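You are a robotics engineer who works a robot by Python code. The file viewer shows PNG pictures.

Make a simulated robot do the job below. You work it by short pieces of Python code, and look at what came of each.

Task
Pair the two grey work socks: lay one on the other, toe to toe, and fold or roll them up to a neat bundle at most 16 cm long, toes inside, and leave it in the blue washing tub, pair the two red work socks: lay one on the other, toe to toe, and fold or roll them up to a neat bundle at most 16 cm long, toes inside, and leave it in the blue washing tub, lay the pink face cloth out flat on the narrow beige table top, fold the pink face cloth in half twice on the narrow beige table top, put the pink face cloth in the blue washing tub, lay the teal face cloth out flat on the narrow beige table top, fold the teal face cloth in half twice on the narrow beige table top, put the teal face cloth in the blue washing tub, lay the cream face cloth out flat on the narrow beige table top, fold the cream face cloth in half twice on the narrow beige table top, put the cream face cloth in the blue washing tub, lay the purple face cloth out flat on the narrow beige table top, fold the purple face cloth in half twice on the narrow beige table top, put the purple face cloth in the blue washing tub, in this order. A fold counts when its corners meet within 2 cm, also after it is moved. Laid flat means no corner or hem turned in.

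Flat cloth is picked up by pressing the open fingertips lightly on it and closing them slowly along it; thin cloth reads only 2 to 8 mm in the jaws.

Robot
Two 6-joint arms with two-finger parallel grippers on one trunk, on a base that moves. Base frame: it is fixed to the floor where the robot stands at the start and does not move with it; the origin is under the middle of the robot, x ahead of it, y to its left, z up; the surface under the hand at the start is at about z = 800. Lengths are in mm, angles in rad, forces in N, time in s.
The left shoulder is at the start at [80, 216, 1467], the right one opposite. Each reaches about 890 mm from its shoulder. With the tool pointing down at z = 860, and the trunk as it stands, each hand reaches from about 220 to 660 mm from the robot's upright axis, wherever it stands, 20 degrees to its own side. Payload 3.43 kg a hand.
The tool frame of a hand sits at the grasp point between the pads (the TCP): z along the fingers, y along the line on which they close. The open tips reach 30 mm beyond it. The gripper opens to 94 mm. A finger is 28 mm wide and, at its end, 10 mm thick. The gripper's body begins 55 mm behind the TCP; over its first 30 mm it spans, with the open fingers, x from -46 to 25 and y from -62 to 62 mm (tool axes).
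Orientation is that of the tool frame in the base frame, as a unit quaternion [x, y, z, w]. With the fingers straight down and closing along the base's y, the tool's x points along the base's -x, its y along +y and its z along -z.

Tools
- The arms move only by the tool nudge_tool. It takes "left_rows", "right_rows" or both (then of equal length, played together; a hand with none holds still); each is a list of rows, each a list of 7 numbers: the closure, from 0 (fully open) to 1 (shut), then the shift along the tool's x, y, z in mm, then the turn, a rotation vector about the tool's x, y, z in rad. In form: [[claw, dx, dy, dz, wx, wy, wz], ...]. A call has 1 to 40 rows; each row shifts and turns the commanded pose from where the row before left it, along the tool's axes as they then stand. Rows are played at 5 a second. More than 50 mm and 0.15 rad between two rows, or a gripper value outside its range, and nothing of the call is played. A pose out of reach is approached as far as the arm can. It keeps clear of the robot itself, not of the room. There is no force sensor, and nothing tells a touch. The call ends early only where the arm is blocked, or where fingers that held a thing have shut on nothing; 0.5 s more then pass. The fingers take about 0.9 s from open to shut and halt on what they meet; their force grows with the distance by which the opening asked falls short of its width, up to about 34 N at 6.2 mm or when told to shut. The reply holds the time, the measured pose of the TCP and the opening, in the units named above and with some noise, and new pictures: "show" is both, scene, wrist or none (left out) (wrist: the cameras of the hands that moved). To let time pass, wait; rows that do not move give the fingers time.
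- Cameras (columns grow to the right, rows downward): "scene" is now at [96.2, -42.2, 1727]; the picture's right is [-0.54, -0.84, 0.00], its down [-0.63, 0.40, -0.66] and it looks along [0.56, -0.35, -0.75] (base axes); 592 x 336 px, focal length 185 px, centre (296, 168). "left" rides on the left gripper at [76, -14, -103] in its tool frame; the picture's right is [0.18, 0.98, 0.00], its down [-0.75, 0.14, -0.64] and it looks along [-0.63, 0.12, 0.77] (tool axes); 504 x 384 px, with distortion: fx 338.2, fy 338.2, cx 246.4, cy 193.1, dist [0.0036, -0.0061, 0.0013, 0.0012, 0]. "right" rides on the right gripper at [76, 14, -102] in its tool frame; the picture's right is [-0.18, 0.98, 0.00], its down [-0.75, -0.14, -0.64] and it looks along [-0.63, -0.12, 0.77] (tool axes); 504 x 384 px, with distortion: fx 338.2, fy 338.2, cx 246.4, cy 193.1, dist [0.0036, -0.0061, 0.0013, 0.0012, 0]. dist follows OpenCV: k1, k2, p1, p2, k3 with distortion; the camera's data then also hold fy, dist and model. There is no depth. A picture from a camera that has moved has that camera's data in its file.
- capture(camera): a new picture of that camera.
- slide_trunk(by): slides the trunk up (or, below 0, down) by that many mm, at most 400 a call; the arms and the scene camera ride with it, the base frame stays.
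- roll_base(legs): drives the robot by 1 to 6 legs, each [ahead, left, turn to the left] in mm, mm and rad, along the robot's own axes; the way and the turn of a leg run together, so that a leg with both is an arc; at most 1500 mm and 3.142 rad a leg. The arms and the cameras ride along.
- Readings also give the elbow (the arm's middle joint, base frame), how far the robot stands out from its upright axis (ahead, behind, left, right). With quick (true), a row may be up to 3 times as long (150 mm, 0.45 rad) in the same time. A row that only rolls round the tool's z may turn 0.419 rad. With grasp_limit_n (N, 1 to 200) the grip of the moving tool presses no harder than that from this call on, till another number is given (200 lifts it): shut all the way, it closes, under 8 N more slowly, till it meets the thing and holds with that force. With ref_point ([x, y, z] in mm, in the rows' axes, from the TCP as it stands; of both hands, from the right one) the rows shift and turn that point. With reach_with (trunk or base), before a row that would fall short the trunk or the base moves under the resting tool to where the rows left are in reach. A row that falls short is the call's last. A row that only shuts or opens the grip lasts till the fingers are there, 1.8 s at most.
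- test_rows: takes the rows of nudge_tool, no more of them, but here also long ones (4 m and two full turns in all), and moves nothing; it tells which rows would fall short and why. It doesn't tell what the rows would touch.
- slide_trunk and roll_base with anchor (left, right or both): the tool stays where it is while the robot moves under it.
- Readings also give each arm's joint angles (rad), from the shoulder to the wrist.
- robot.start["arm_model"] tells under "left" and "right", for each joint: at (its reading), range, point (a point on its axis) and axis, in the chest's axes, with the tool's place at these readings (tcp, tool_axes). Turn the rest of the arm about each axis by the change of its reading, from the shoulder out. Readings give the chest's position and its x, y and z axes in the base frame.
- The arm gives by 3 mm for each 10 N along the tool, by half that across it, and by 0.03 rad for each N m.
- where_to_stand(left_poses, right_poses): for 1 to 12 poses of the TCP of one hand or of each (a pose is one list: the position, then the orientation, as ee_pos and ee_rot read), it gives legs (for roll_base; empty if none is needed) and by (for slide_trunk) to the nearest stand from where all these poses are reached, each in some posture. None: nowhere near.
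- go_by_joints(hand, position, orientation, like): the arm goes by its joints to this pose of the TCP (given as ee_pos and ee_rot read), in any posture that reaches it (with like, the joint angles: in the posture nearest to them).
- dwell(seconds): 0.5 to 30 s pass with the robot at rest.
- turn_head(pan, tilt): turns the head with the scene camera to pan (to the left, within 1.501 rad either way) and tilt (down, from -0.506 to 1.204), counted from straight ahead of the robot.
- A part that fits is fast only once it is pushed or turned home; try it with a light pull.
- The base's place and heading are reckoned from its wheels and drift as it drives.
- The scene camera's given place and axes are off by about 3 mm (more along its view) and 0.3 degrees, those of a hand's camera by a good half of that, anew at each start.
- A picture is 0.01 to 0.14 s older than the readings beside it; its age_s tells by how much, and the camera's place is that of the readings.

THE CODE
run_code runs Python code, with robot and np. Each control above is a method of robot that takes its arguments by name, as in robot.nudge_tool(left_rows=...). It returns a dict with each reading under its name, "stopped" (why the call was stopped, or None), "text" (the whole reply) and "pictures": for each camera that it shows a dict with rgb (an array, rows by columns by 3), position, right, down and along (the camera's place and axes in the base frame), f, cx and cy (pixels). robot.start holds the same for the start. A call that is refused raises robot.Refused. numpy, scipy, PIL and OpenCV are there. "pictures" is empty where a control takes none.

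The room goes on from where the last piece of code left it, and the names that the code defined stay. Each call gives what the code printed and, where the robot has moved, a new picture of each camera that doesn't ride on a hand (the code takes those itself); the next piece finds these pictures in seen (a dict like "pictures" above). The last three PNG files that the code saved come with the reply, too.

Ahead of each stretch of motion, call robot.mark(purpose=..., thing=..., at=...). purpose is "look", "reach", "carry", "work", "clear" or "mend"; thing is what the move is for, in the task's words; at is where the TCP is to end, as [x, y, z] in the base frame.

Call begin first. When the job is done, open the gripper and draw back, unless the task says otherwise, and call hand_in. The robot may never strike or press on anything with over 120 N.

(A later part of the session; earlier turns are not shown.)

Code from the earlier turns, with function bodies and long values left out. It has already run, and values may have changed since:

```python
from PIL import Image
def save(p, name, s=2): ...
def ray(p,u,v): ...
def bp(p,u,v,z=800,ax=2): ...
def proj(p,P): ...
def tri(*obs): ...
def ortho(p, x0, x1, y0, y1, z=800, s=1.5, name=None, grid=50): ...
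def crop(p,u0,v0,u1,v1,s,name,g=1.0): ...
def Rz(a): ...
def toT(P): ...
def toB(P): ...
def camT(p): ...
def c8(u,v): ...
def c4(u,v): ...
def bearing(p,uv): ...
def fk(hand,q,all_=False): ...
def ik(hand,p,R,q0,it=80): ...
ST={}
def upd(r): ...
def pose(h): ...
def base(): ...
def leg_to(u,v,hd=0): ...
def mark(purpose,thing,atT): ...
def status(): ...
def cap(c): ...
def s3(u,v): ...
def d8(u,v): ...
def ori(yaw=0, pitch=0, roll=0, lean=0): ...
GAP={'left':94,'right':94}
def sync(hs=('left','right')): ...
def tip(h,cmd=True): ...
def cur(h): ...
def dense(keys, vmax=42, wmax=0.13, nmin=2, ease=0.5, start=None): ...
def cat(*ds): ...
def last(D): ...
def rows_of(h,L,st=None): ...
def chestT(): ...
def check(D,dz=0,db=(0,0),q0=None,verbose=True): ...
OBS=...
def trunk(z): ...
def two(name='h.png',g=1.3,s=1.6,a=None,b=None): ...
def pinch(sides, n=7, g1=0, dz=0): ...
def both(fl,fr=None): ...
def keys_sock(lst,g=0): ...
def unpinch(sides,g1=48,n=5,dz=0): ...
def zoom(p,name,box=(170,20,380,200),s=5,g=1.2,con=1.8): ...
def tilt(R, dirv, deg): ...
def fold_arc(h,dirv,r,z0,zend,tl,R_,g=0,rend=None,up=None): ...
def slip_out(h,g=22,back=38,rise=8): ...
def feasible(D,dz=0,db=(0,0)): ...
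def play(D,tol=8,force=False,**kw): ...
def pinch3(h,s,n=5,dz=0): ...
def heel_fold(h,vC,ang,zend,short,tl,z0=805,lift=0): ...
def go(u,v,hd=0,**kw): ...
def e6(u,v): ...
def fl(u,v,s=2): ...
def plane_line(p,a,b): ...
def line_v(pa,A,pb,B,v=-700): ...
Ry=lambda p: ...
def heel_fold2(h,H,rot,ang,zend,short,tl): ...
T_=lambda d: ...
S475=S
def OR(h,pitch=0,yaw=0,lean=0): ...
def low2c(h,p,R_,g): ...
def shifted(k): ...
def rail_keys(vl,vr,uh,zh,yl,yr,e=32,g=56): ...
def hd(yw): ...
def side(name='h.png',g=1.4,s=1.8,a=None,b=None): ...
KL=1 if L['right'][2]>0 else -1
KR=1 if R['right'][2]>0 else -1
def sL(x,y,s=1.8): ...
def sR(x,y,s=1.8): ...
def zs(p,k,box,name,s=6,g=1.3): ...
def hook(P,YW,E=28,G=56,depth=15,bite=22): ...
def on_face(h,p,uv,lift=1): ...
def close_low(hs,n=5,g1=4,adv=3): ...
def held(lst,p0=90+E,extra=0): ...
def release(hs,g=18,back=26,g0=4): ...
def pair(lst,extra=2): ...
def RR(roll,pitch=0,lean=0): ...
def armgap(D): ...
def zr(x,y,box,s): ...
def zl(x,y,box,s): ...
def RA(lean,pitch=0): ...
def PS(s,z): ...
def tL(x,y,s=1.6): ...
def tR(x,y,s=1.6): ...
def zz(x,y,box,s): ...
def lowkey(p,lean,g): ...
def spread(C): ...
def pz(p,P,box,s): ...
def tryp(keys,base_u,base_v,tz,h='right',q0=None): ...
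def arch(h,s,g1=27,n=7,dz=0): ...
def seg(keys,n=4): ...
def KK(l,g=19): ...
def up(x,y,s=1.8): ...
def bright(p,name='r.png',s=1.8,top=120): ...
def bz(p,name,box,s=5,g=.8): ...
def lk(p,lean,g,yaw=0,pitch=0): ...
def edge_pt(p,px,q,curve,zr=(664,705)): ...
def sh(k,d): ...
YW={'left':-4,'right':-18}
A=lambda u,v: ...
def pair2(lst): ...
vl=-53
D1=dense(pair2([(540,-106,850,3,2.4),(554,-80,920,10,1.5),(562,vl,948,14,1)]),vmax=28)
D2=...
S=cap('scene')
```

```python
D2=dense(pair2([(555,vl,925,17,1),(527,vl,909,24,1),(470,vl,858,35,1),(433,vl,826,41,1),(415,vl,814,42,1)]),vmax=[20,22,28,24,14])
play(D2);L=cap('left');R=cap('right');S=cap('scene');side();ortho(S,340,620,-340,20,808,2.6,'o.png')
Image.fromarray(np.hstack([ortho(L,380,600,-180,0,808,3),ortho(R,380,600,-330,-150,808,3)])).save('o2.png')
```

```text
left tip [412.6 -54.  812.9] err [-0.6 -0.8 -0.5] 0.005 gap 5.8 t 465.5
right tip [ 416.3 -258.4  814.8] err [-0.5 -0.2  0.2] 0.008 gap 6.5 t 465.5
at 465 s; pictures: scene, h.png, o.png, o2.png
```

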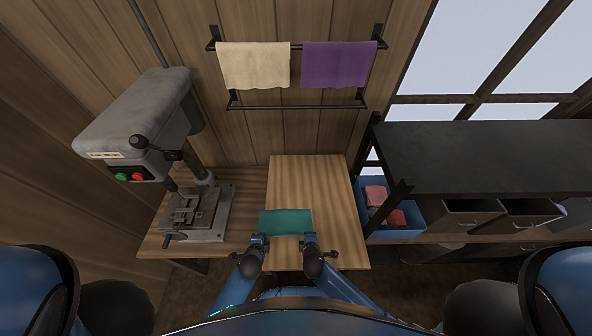

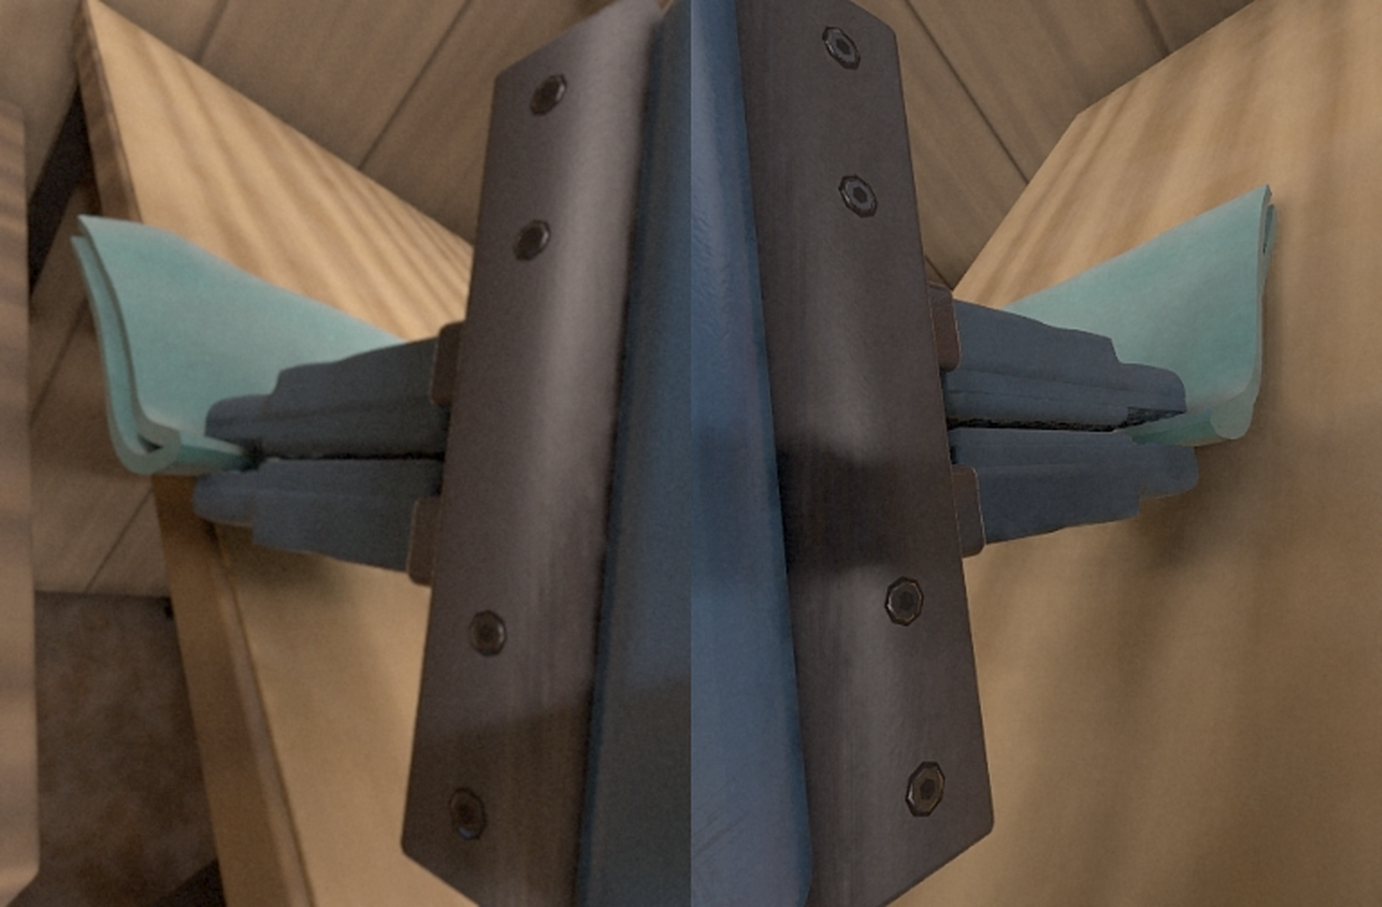

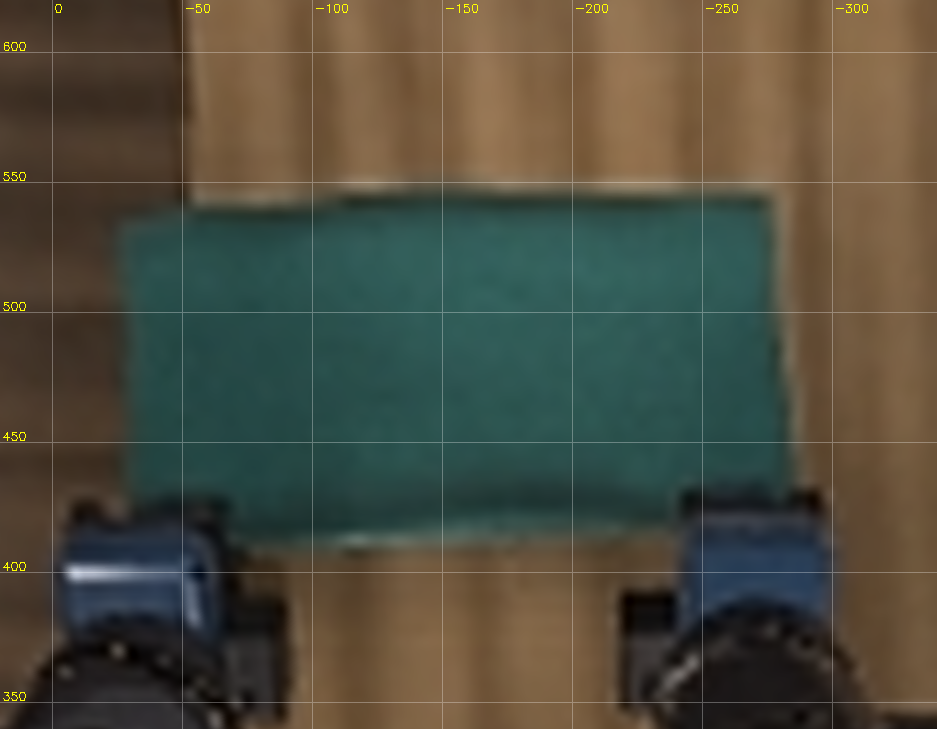

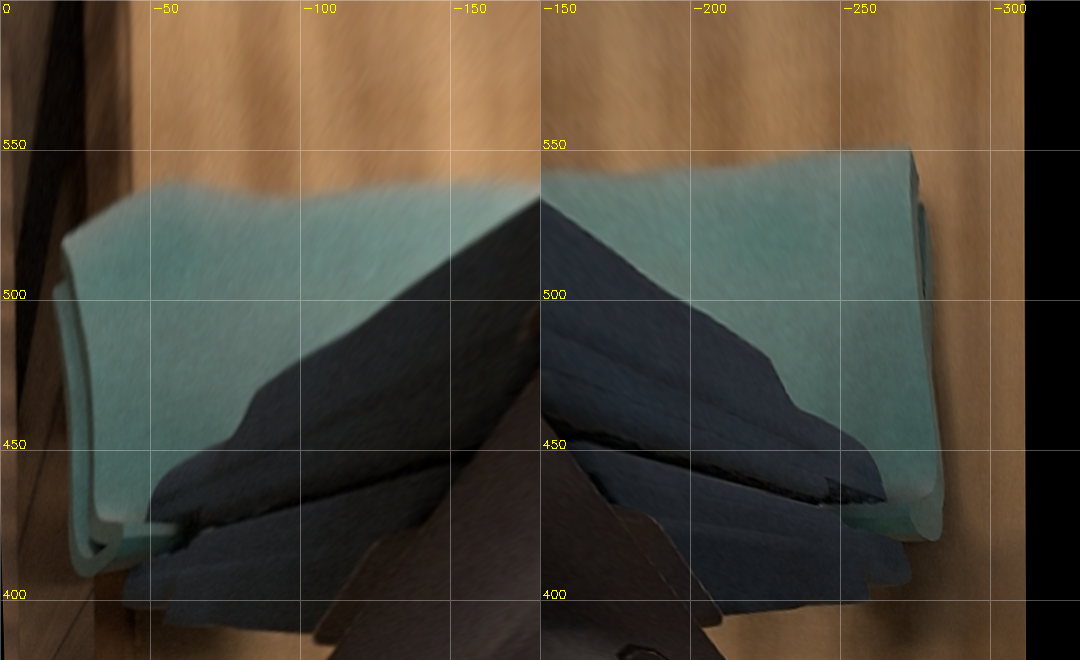

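```python
zs(R,KR,(250,90,350,260),'z.png',7,1.4);zs(L,KL,(20,100,140,280),'z2.png',7,1.4)
```

```text
at 465 s; pictures: z.png, z2.png
```

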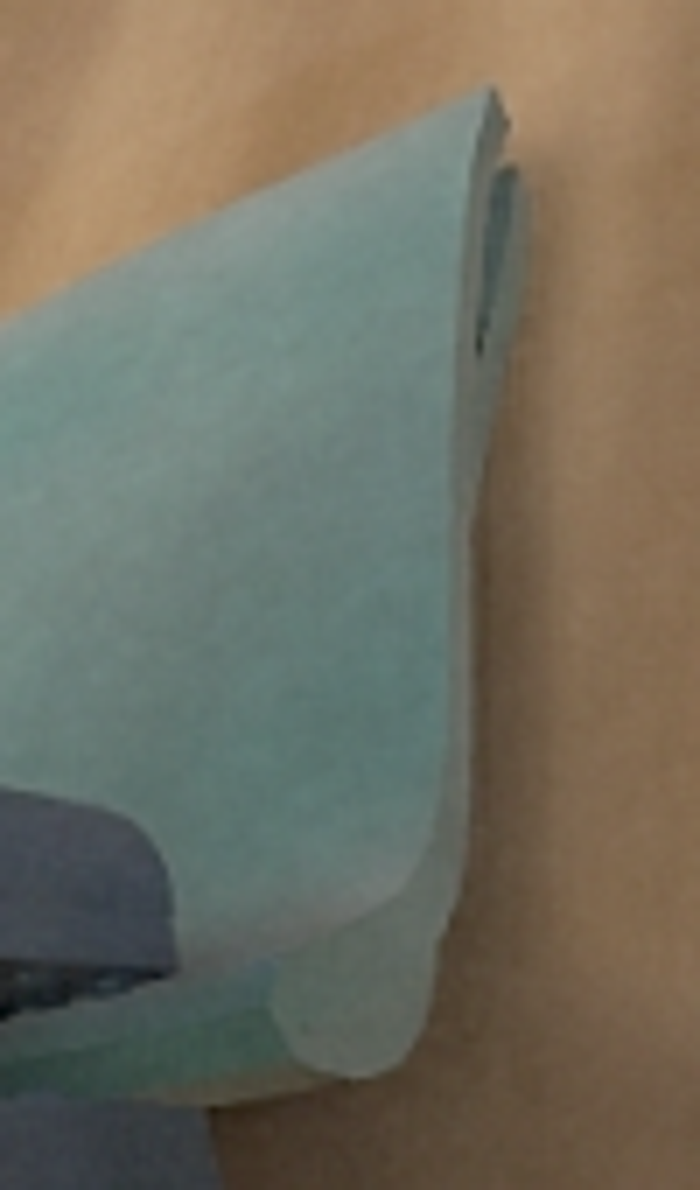

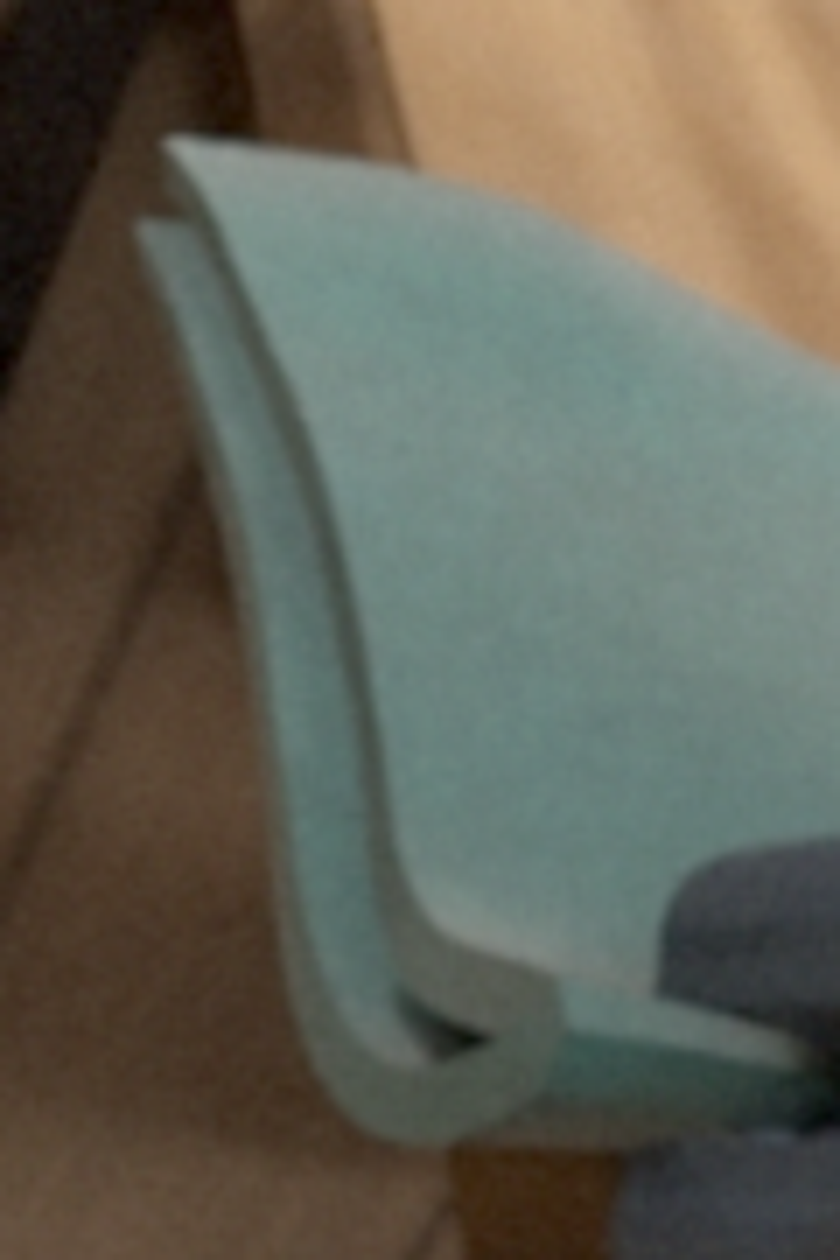

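```python
U=505;pt=20
ks=[lk((U,-44,780),-38,60,1,pt),(np.array([U,-90,880.]),ori(lean=-15,pitch=pt),0),(np.array([U,-160,905.]),ori(lean=10,pitch=pt),0),(np.array([U,-225,880.]),ori(lean=35,pitch=pt),0),(np.array([U,-255,822.]),ori(lean=45,pitch=pt),0),(np.array([U-10,-280,845.]),ori(lean=45,pitch=pt),0)]
SL=seg(ks,2)
for p_,o_ in[((380,-420,850),dict(pitch=40,yaw=30)),((350,-450,840),dict(pitch=45,yaw=35)),((340,-480,850),dict(pitch=45,yaw=40)),((380,-400,830),dict(pitch=62,yaw=40)),((330,-440,830),dict(pitch=55,yaw=45)),((330,-520,850),dict(pitch=45,yaw=50))]:
    k=(np.array(p_,float),ori(**o_),60);print(p_,o_,armgap({'left':SL,'right':[k]*len(SL)}),end=' ');check({'right':[k]},q0={'right':[0,0,0,1.8,0,-1.5,0]})
```

```text
(380, -420, 850) {'pitch': 40, 'yaw': 30} (22, 10) right 1 rows; ik err max 0.0 @ 0 clear (46, 'post', 20) @ 0 dq 0 
  qmin [ 0.49 -0.56  0.    2.14  0.62 -1.23 -1.12] qmax [ 0.49 -0.56  0.    2.14  0.62 -1.23 -1.12]
(350, -450, 840) {'pitch': 45, 'yaw': 35} (66, 10) right 1 rows; ik err max 0.0 @ 0 clear (61, 'post', 20) @ 0 dq 0 
  qmin [ 0.87 -0.54  0.    2.05  0.79 -1.47 -1.55] qmax [ 0.87 -0.54  0.    2.05  0.79 -1.47 -1.55]
(340, -480, 850) {'pitch': 45, 'yaw': 40} (82, 10) right 1 rows; ik err max 0.0 @ 0 clear (65, 'post', 20) @ 0 dq 0 
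  qmin [ 1.02 -0.45  0.    2.04  0.78 -1.69 -1.66] qmax [ 1.02 -0.45  0.    2.04  0.78 -1.69 -1.66]
(380, -400, 830) {'pitch': 62, 'yaw': 40} (37, 9) right 1 rows; ik err max 0.0 @ 0 clear (13, 'table', 32) @ 0 dq 0 
  qmin [ 0.79 -0.5   0.    1.82  1.11 -1.39 -1.76] qmax [ 0.79 -0.5   0.    1.82  1.11 -1.39 -1.76]
(330, -440, 830) {'pitch': 55, 'yaw': 45} (84, 10) right 1 rows; ik err max 0.0 @ 0 clear (57, 'table', 28) @ 0 dq 0 
  qmin [ 1.08 -0.47  0.    1.89  0.91 -1.72 -1.87] qmax [ 1.08 -0.47  0.    1.89  0.91 -1.72 -1.87]
(330, -520, 850) {'pitch': 45, 'yaw': 50} (112, 10) right 1 rows; ik err max 0.0 @ 0 clear (70, 'post', 20) @ 0 dq 0 
  qmin [ 1.11 -0.29  0.    1.92  0.76 -1.91 -1.82] qmax [ 1.11 -0.29  0.    1.92  0.76 -1.91 -1.82]
at 465 s; pictures: none, as the robot has not moved
```

```python
PARK=(np.array([355,-445,850.]),ori(pitch=42,yaw=35),70)
mark('clear','teal face cloth',(335,-460,870))
D=release(YW,g=22,back=30,g0=6)
pre=lk((503,8,800),-38,60,1,20)
D=cat(D,dense({'left':[((400,-25,868),ori(pitch=36,roll=-60,lean=-12),36),((460,-5,862),ori(pitch=25,roll=-20,lean=-30),55),pre],'right':[((378,-290,860),ori(pitch=42,roll=68,yaw=8),36),((362,-390,858),ori(pitch=42,roll=25,yaw=25),58),PARK]},start=last(D),vmax=38,wmax=.14))
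check(D);print(armgap(D));play(D)
L=cap('left');R=cap('right');S=cap('scene');two();ortho(S,340,620,-340,20,808,2.6,'o.png')
```

```text
left 21 rows; ik err max 0.0 @ 0 clear (-26, 'drilltab', 17) @ 20 dq 0.16 
  qmin [-0.5  -0.63  0.    1.66 -0.45 -1.47 -1.07] qmax [ 0.36 -0.08  0.    2.23  0.72 -0.83 -0.25]
right 21 rows; ik err max 0.0 @ 0 clear (37, 'table', 30) @ 0 dq 0.24 
  qmin [-0.91 -0.71  0.    1.91 -0.61 -1.45 -1.46] qmax [ 0.78 -0.36  0.    2.21  0.72 -0.79 -0.41]
(109, 1)
left tip [457.1  -5.5 862.6] err [-48.5   6.4  45.6] 0.465 gap 55.4 t 469.6
right tip [ 362.8 -383.4  860. ] err [ 5.9 65.1 10.1] 0.374 gap 57.2 t 469.6
time_s: 469.6
left_ee_pos: [435.3, -89.7, 886.3]
left_ee_rot: [0.222, 0.919, -0.232, 0.227]
left_finger_gap: 55.4
left_joint angles: [0.354, -0.262, 0.0, 2.002, 0.602, -1.464, -0.585]
left_elbow: [54.0, -23.0, 1031.0]
right_ee_pos: [250.3, -457.4, 882.4]
right_ee_rot: [-0.316, 0.879, -0.054, 0.352]
right_finger_gap: 57.2
right_joint angles: [0.218, -0.696, 0.0, 2.215, 0.503, -0.958, -1.306]
right_elbow: [-169.0, -349.0, 1089.0]
right hand out of reach, approached as far as the arm can: row 17 (row 17: the arm would meet the robot's body; short by 4.0 mm and 0.017 rad)
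left joints allow a turn about the tool's z of: [2.269, -3.491]
right joints allow a turn about the tool's z of: [4.189, -1.571]
trunk travel left (down, up): [-722.0, 118.0]
robot x, y, heading: [-14.6, -207.3, -0.224]
stands out: [450.0, 340.0, 370.0, 370.0]
chest position: [-14.1, -207.9, 1390.4]
chest axes: [[0.975, -0.2224, 0.0002], [0.2224, 0.975, 0.0], [-0.0002, 0.0, 1.0]]
head pan, tilt: [-0.002, 0.902]
Traceback (most recent call last):
  File "code203", line 6, in <module>
    check(D);print(armgap(D));play(D)
                              ~~~~^^^
  File "code22", line 17, in play
    print(r['text']);raise RuntimeError('fell short')
                     ^^^^^^^^^^^^^^^^^^^^^^^^^^^^^^^^
RuntimeError: fell short
at 470 s; pictures: scene
```

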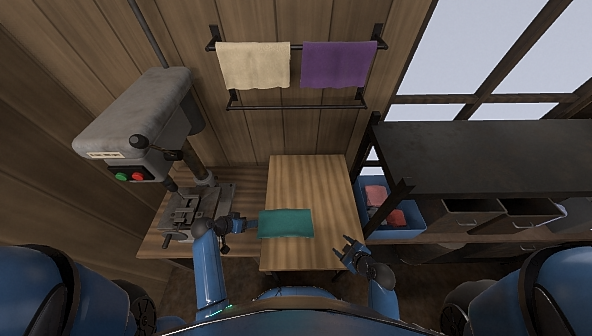

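```python
sync();GAP['left']=55;GAP['right']=57
L=cap('left');R=cap('right');S=cap('scene');two();crop(S,120,120,330,290,6,'c.png',1.4)
Image.fromarray(np.vstack([ortho(S,380,580,-320,10,808,2.8),ortho(L,380,580,-320,10,808,2.8)])).save('o.png')
c,Ax=chestT();Q=fk('left',np.array(ST['left_joint angles']),True)[2]@Ax.T+c;print(Q.round())
```

```text
[[ 112.   10. 1493.]
 [ 112.   10. 1391.]
 [  86.   -0. 1286.]
 [  58.  -10. 1031.]
 [ 158.   26. 1012.]
 [ 358.   99. 1048.]
 [ 387.   68.  993.]]
at 470 s; pictures: h.png, c.png, o.png
```

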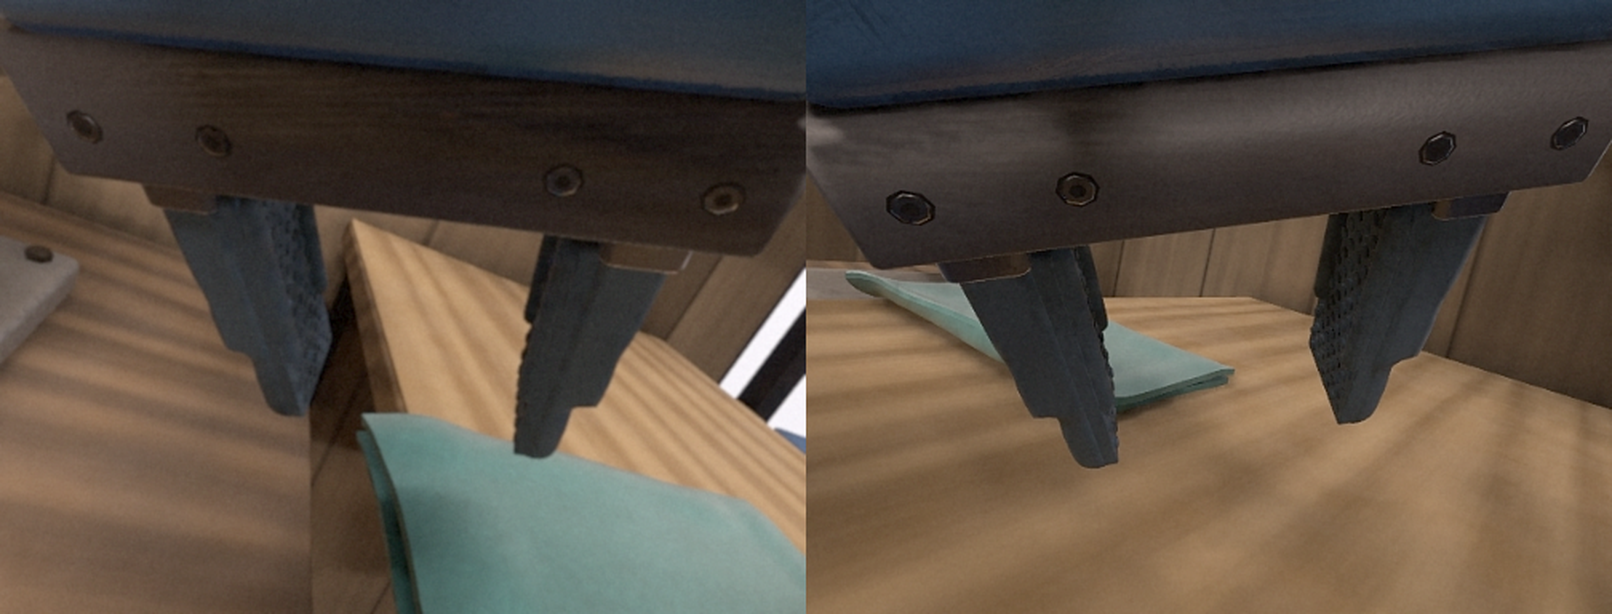

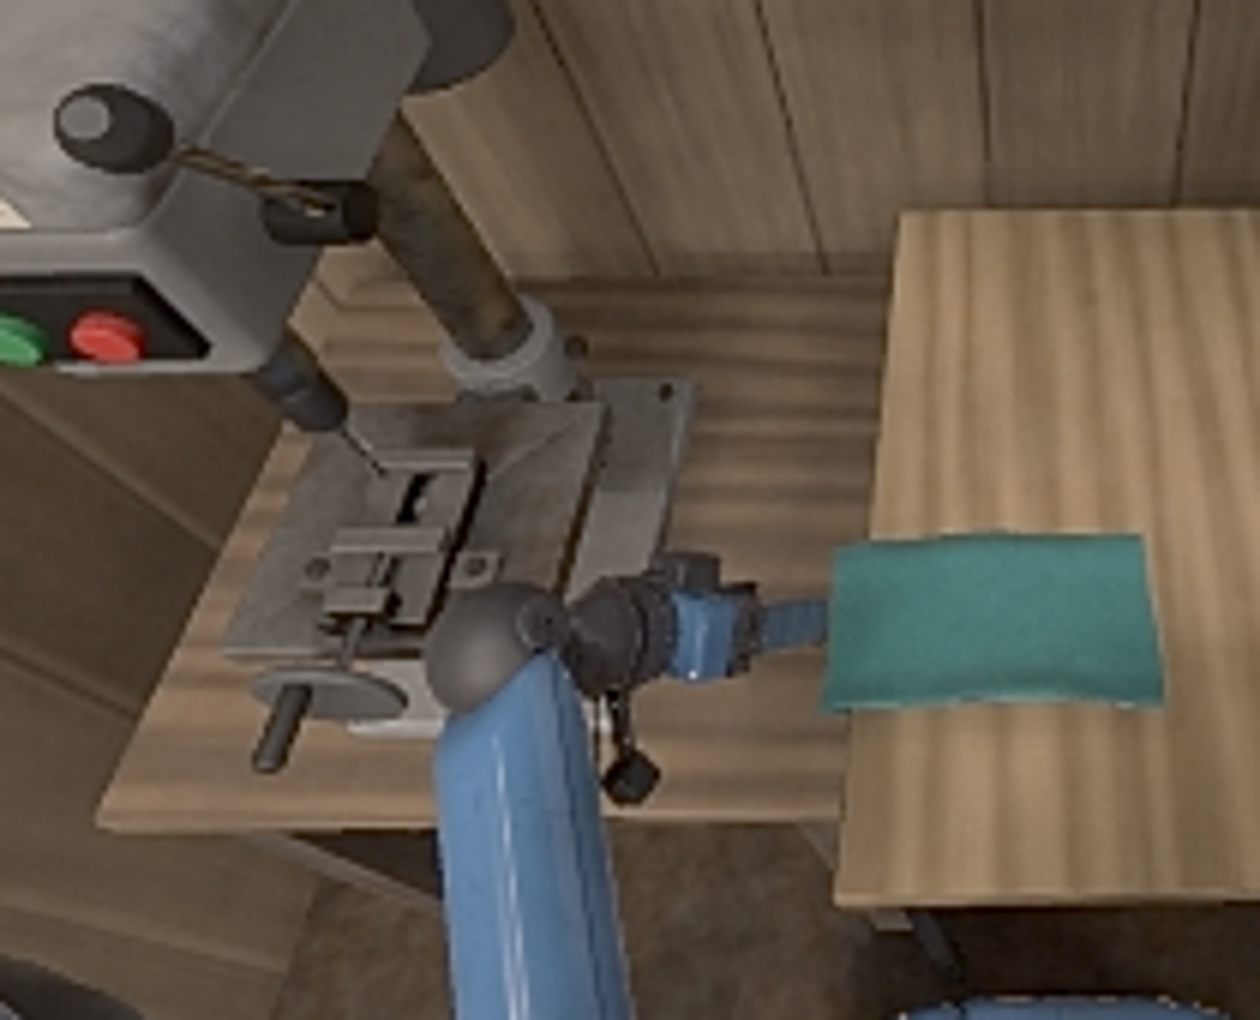

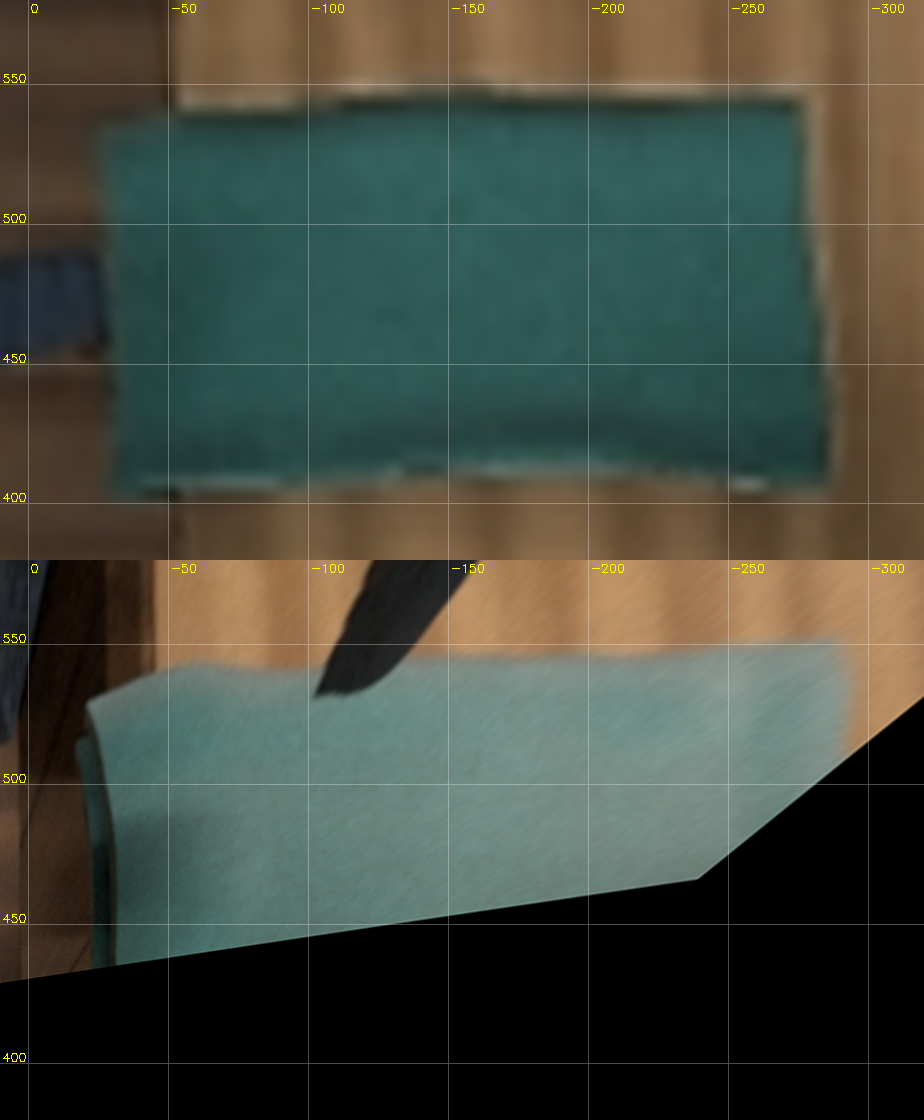

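```python
A=lambda u,v:(120+(u+.5)/6-.5,120+(v+.5)/6-.5)
print('drill base corner',tri((S,*A(695,383)),(L,*tL(79,262))))
Sb=S
crop(S475,60,130,200,260,8,'c.png',1.6)
print(S475['position'])
print('corner top L',tri((S,*A(835,547)),(L,*tL(363,413))))
print('corner top R',tri((S,*A(1142,535)),(R,*tR(1235,369))))
zoom(R,'z.png',(215,120,345,175),9,con=1.3)
```

```text
drill base corner (array([747.00902863, 152.04004468, 729.76007606]), [array([-0.3, -0. ]), array([-1.6, -0.9])])
[ 106.28152899 -477.61880888 1605.7       ]
corner top L (array([537.2109501 , -24.54351922, 803.03346925]), [array([-0.1, -0.1]), array([-0.4, -0.7])])
corner top R (array([ 543.07075517, -276.28356356,  809.61946438]), [array([-0.,  0.]), array([-0.1,  0. ])])
at 470 s; pictures: c.png, z.png
```

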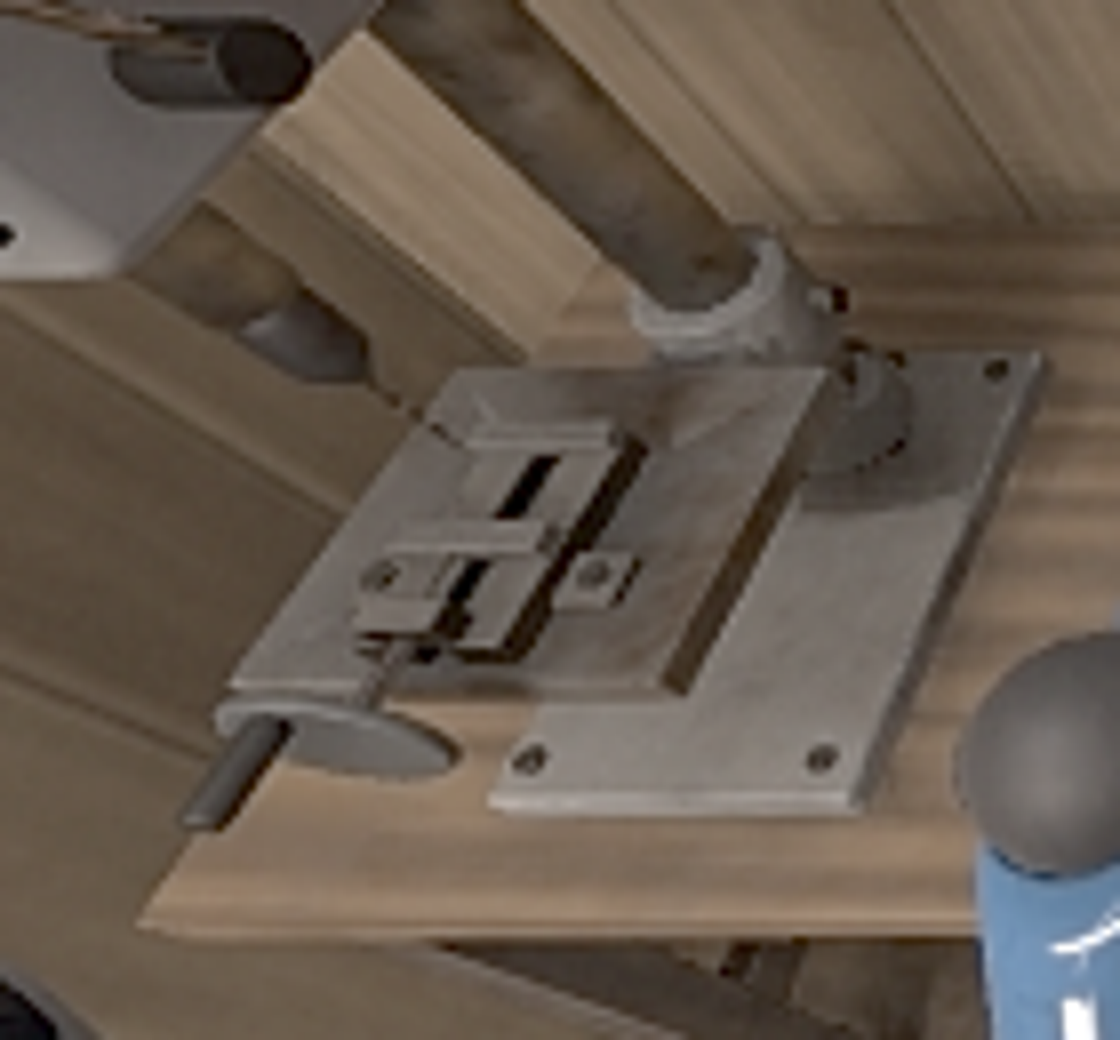

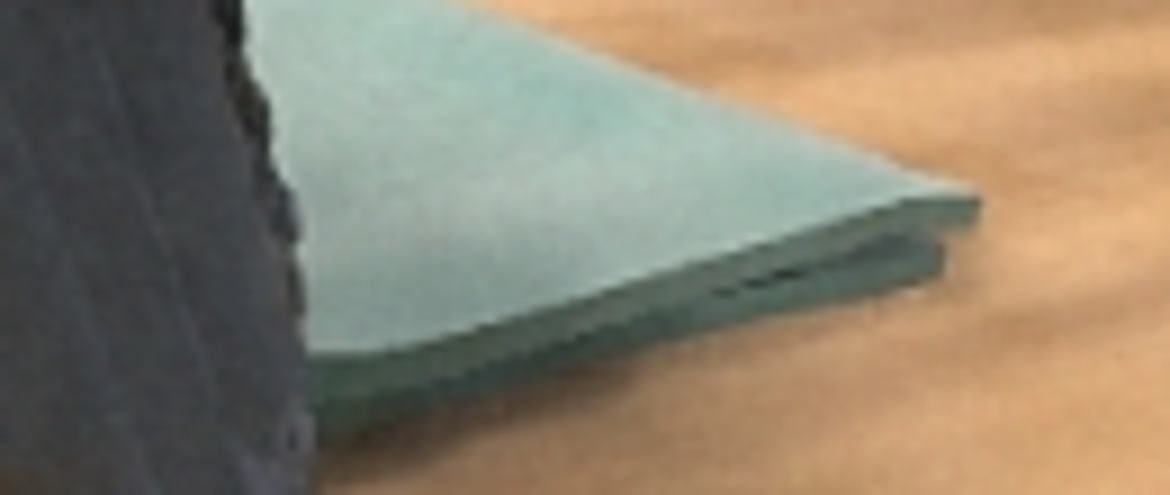

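```python
B=lambda u,v:(60+(u+.5)/8-.5,130+(v+.5)/8-.5)
for nm,a,b in[('table BR',(604,404),(826,369)),('vise BR',(476,455),(617,428)),('vise jaw R',(443,530),(548,523)),('wheel R',(406,700),(459,757)),('handle',(265,765),(200,822)),('bench FL',(100,825),(140,922)),('bit',(383,472),(462,443)),('hub',(355,212),(262,62)),('head FR',(250,372),(118,275))]:
    X,e=tri((Sb,*A(*a)),(S475,*B(*b)));print(nm,X.round(),e)
print('lowR',bp(R,*zz(942,248,(215,120,345,175),9),804).round(1),'topR',bp(R,*zz(980,199,(215,120,345,175),9),809.5).round(1))
print('lowL',[bp(L,*tL(357,431),z).round(1) for z in(799,796)])
```

```text
table BR [621. 156. 892.] [array([ 0.1, -0.4]), array([-0.1,  0.4])]
vise BR [557. 224. 924.] [array([ 0.2, -0.6]), array([-0.2,  0.6])]
vise jaw R [496. 228. 926.] [array([ 0.2, -0.7]), array([-0.3,  0.7])]
wheel R [384. 227. 897.] [array([ 0. , -0.1]), array([-0. ,  0.1])]
handle [328. 260. 960.] [array([ 0.3, -0.7]), array([-0.5,  0.7])]
bench FL [354. 537. 713.] [array([ 0.6, -1. ]), array([-0.8,  1. ])]
bit [525. 265. 958.] [array([ 0.2, -0.7]), array([-0.3,  0.7])]
hub [ 547.  173. 1202.] [array([ 0.1, -0.7]), array([-0.2,  0.7])]
head FR [ 478.  227. 1151.] [array([ 0.3, -0.9]), array([-0.4,  0.9])]
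lowR [ 536.3 -276.4  804. ] topR [ 542.1 -276.5  809.5]
lowL [array([528.8, -22.2, 799. ]), array([533.2, -23.8, 796. ])]
at 470 s; pictures: none, as the robot has not moved
```

```python
OBS[:]=[o for o in OBS if o[0] not in('drilltab','drillhead')]+[('drilltab',(390,150,700),(640,400,896)),('vise',(315,218,850),(570,400,982)),('chuck',(485,225,950),(565,310,1160)),('drillhead',(420,190,1135),(900,400,1450)),('bench',(340,-45,0),(915,540,716))]
import io,contextlib,re
def safe(D,minclr=10,**kw):
    f=io.StringIO()
    with contextlib.redirect_stdout(f): check(D)
    s_=f.getvalue();print(s_.rstrip())
    assert min(int(x) for x in re.findall(r'clear \((-?\d+)',s_))>=minclr,'clearance'
    n=len(next(iter(D.values())))
    full={h:(D[h] if h in D else [cur(h)]*n) for h in('left','right')};ag=armgap(full);print('armgap',ag);assert ag[0]>=8
    tr=robot.test_rows(**{h+'_rows':rows_of(h,D[h][:40])[0] for h in D})['text']
    assert 'every row' in tr,tr
    return play(D,**kw)
UB=492;YF=1.5;PT=20;GB=72
def bk(v,z,g=GB,ln=-38,u=None): return lk((UB if u is None else u,v,z),ln,g,YF,PT)
mark('reach','teal face cloth',(482,-55,840))
D=dense({'left':[bk(-2,808),bk(-22,782),bk(-34,775),bk(-43,786),bk(-46,803)]},vmax=[30,18,12,10,10])
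safe(D);L=cap('left');R=cap('right');two();bz(L,'z.png',(130,60,400,260),4)
```

```text
left 14 rows; ik err max 0.0 @ 13 clear (47, 'drilltab', 25) @ 3 dq 0.13 
  qmin [ 0.17 -0.23  0.    1.65  0.62 -1.49 -0.51] qmax [ 0.35 -0.12  0.    1.97  0.72 -1.29 -0.09]
armgap (278, 13)
left tip [492.7 -74.6 824.6] err [ 0.  -0.4 -0.5] 0.009 gap 70.6 t 472.9
at 473 s; pictures: scene, h.png, z.png
```

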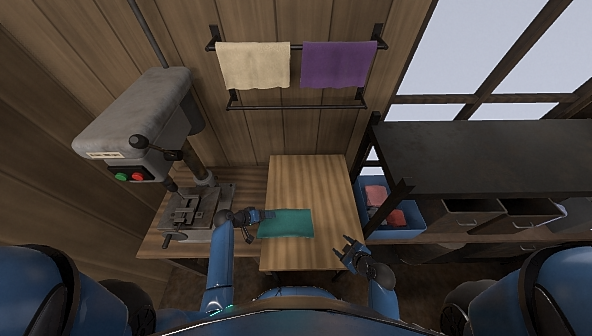

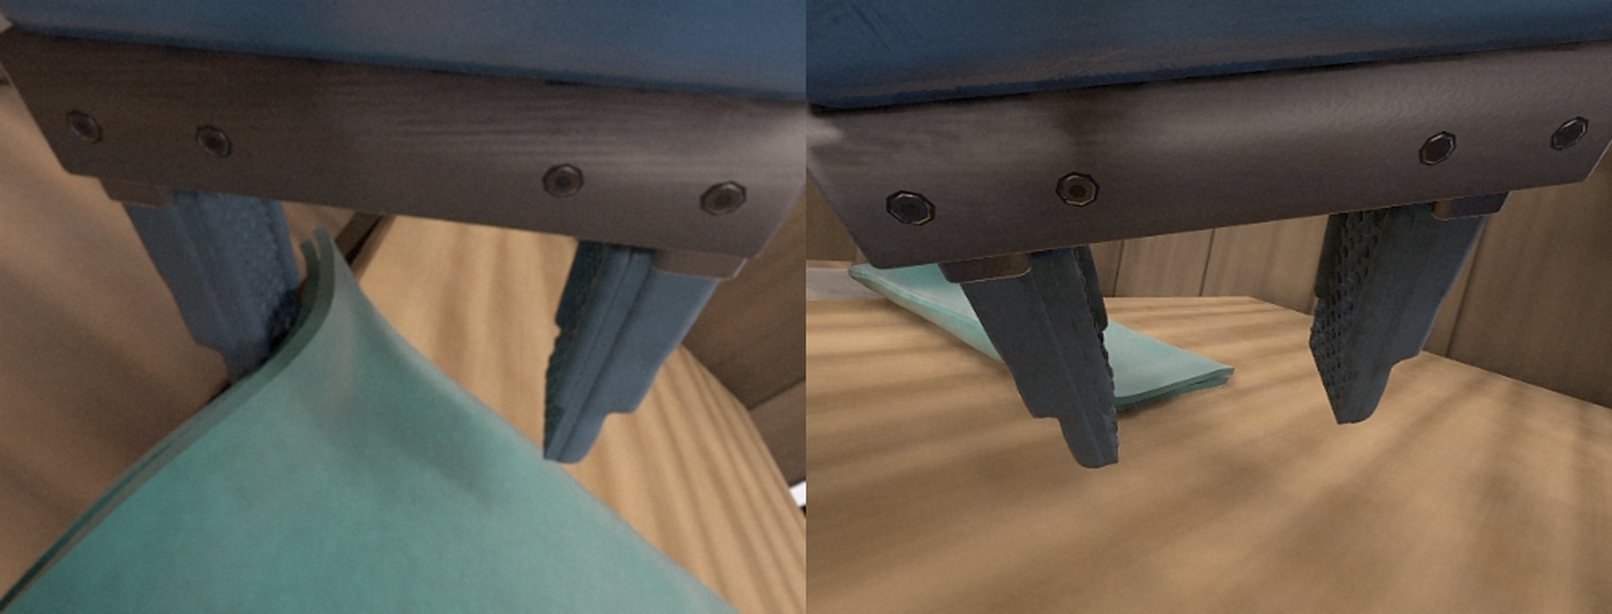

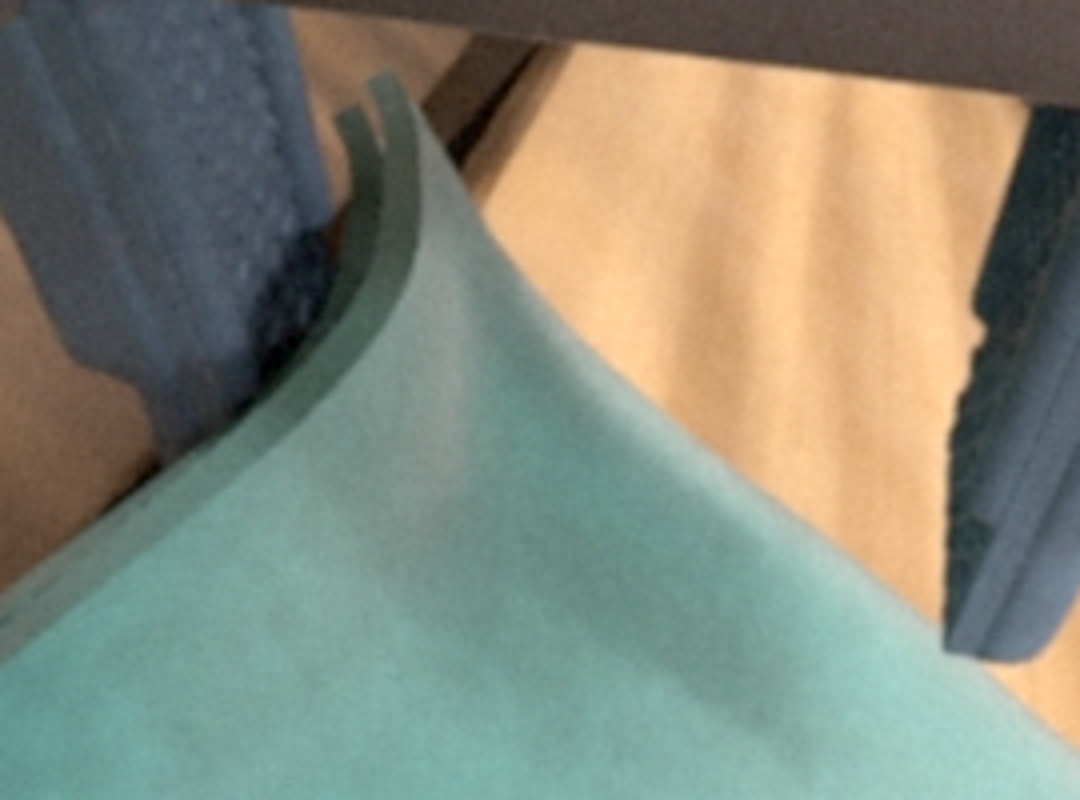

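```python
Ls=[]
for i in range(1,8):
    f=min(i,6)/6;g_=GB+(6.5-GB)*f;k=bk(-46-1.5*f,803+5*f,g_);Ls.append((k[0],k[1],g_ if i<6 else 0))
play({'left':Ls});L=cap('left');R=cap('right');S=cap('scene');two();bz(L,'z.png',(130,60,400,260),4);ortho(S,380,580,-320,10,808,2.8,'o.png')
```

```text
left tip [491.6 -50.7 810.5] err [-0.4 -0.6  0.5] 0.008 gap 7.6 t 474.4
at 474 s; pictures: scene, h.png, z.png, o.png
```

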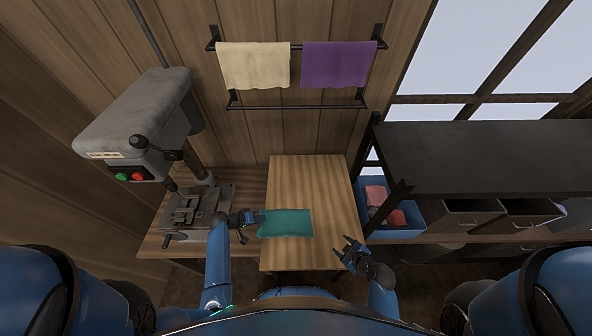

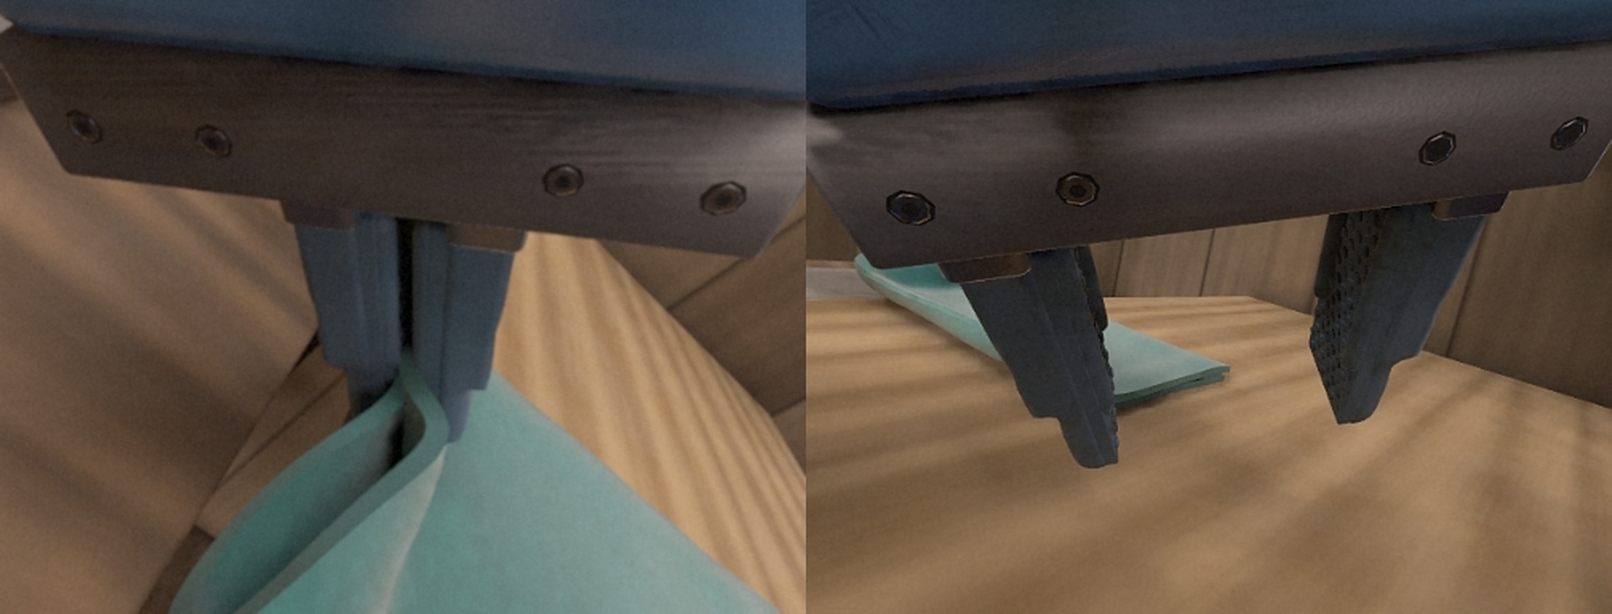

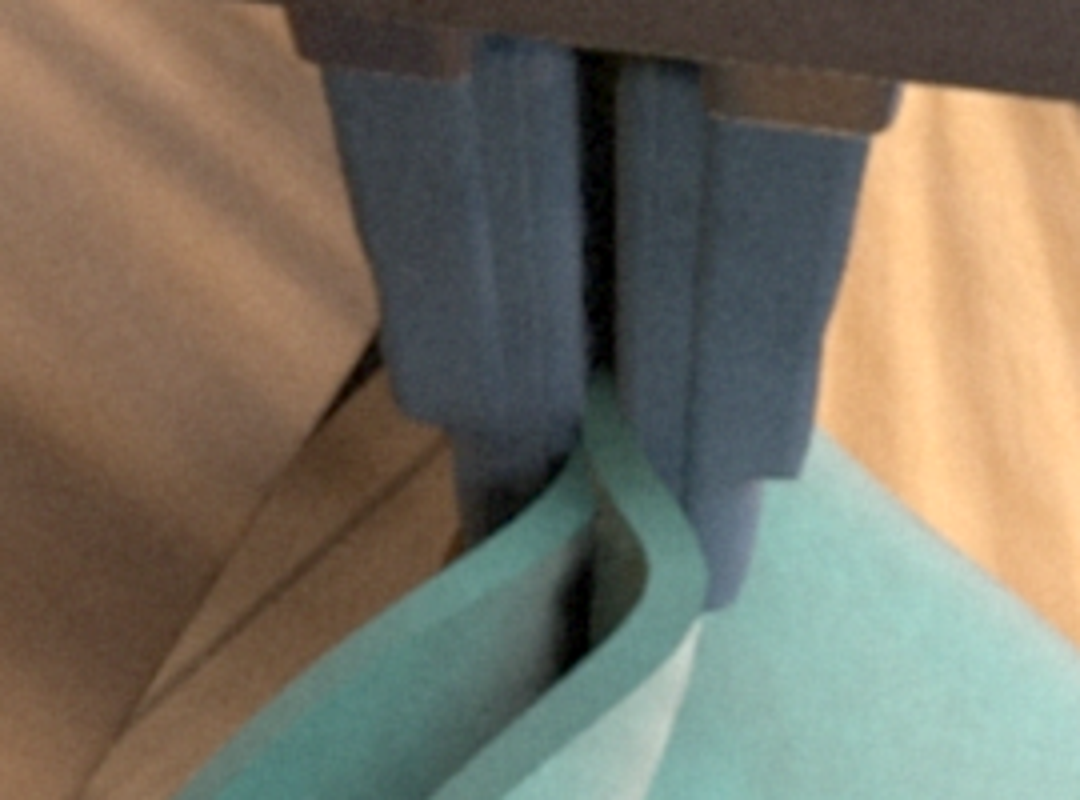

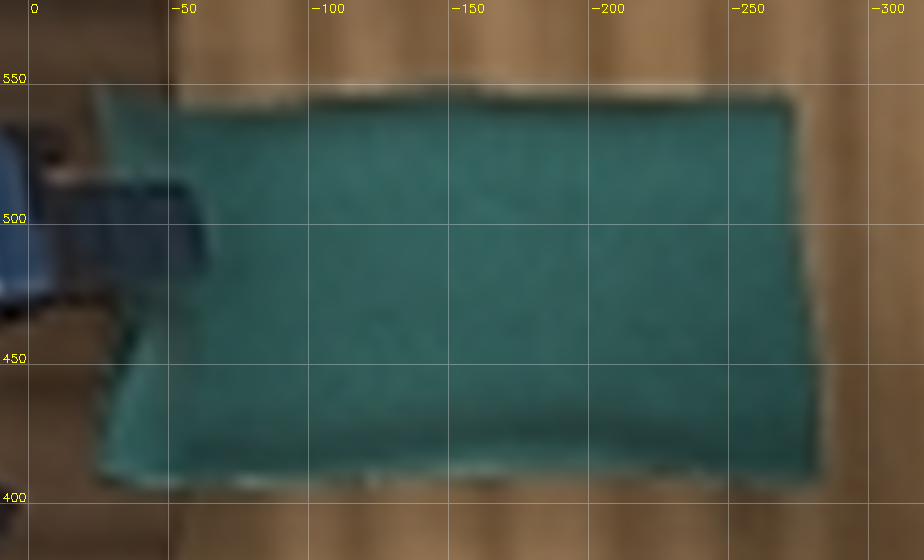

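```python
def on_side(h,p,uv,x=14):
    t,R_=pose(h);o,d_=ray(p,*uv);P0=t+30*R_[:,2]+x*R_[:,0];X=o+d_*((P0-o)@R_[:,0])/(d_@R_[:,0]);return (R_.T@(X-t-30*R_[:,2])).round(1)
print(on_side('left',L,zz(600,372,(130,60,400,260),4)),on_side('left',L,zz(575,450,(130,60,400,260),4)))
t0=tip('left');SF=199
def arc(l,t0,SF):
    d_=np.array([np.sin(np.radians(YF)),-np.cos(np.radians(YF)),0])
    return [(np.r_[(t0+d_*s*SF/211)[:2],800+z],ori(yaw=YF,lean=ln,pitch=PT),0) for s,z,ln in l]
D=dense({'left':arc([(8,26,-28),(30,48,-12),(60,72,-3),(92,92,4),(124,96,13),(158,84,26),(187,60,37),(203,40,43)],t0,SF)},vmax=24,wmax=.11)
mark('work','teal face cloth',(487,-270,845))
safe(D);L=cap('left');R=cap('right');S=cap('scene');two();ortho(S,380,580,-320,10,808,2.8,'o.png')
```

```text
[ 14.   -2.4 -44.9] [ 14.   -0.1 -32.5]
left 15 rows; ik err max 0.0 @ 12 clear (48, 'table', 26) @ 14 dq 0.23 
  qmin [-0.92 -0.16  0.    0.94 -0.73 -1.84 -0.14] qmax [ 0.21  0.48  0.    1.98  0.65 -1.35  0.78]
armgap (18, 14)
left tip [ 496.  -242.8  839.7] err [-1.2 -1.3 -0.3] 0.009 gap 6.5 t 477.9
at 478 s; pictures: scene, h.png, o.png
```

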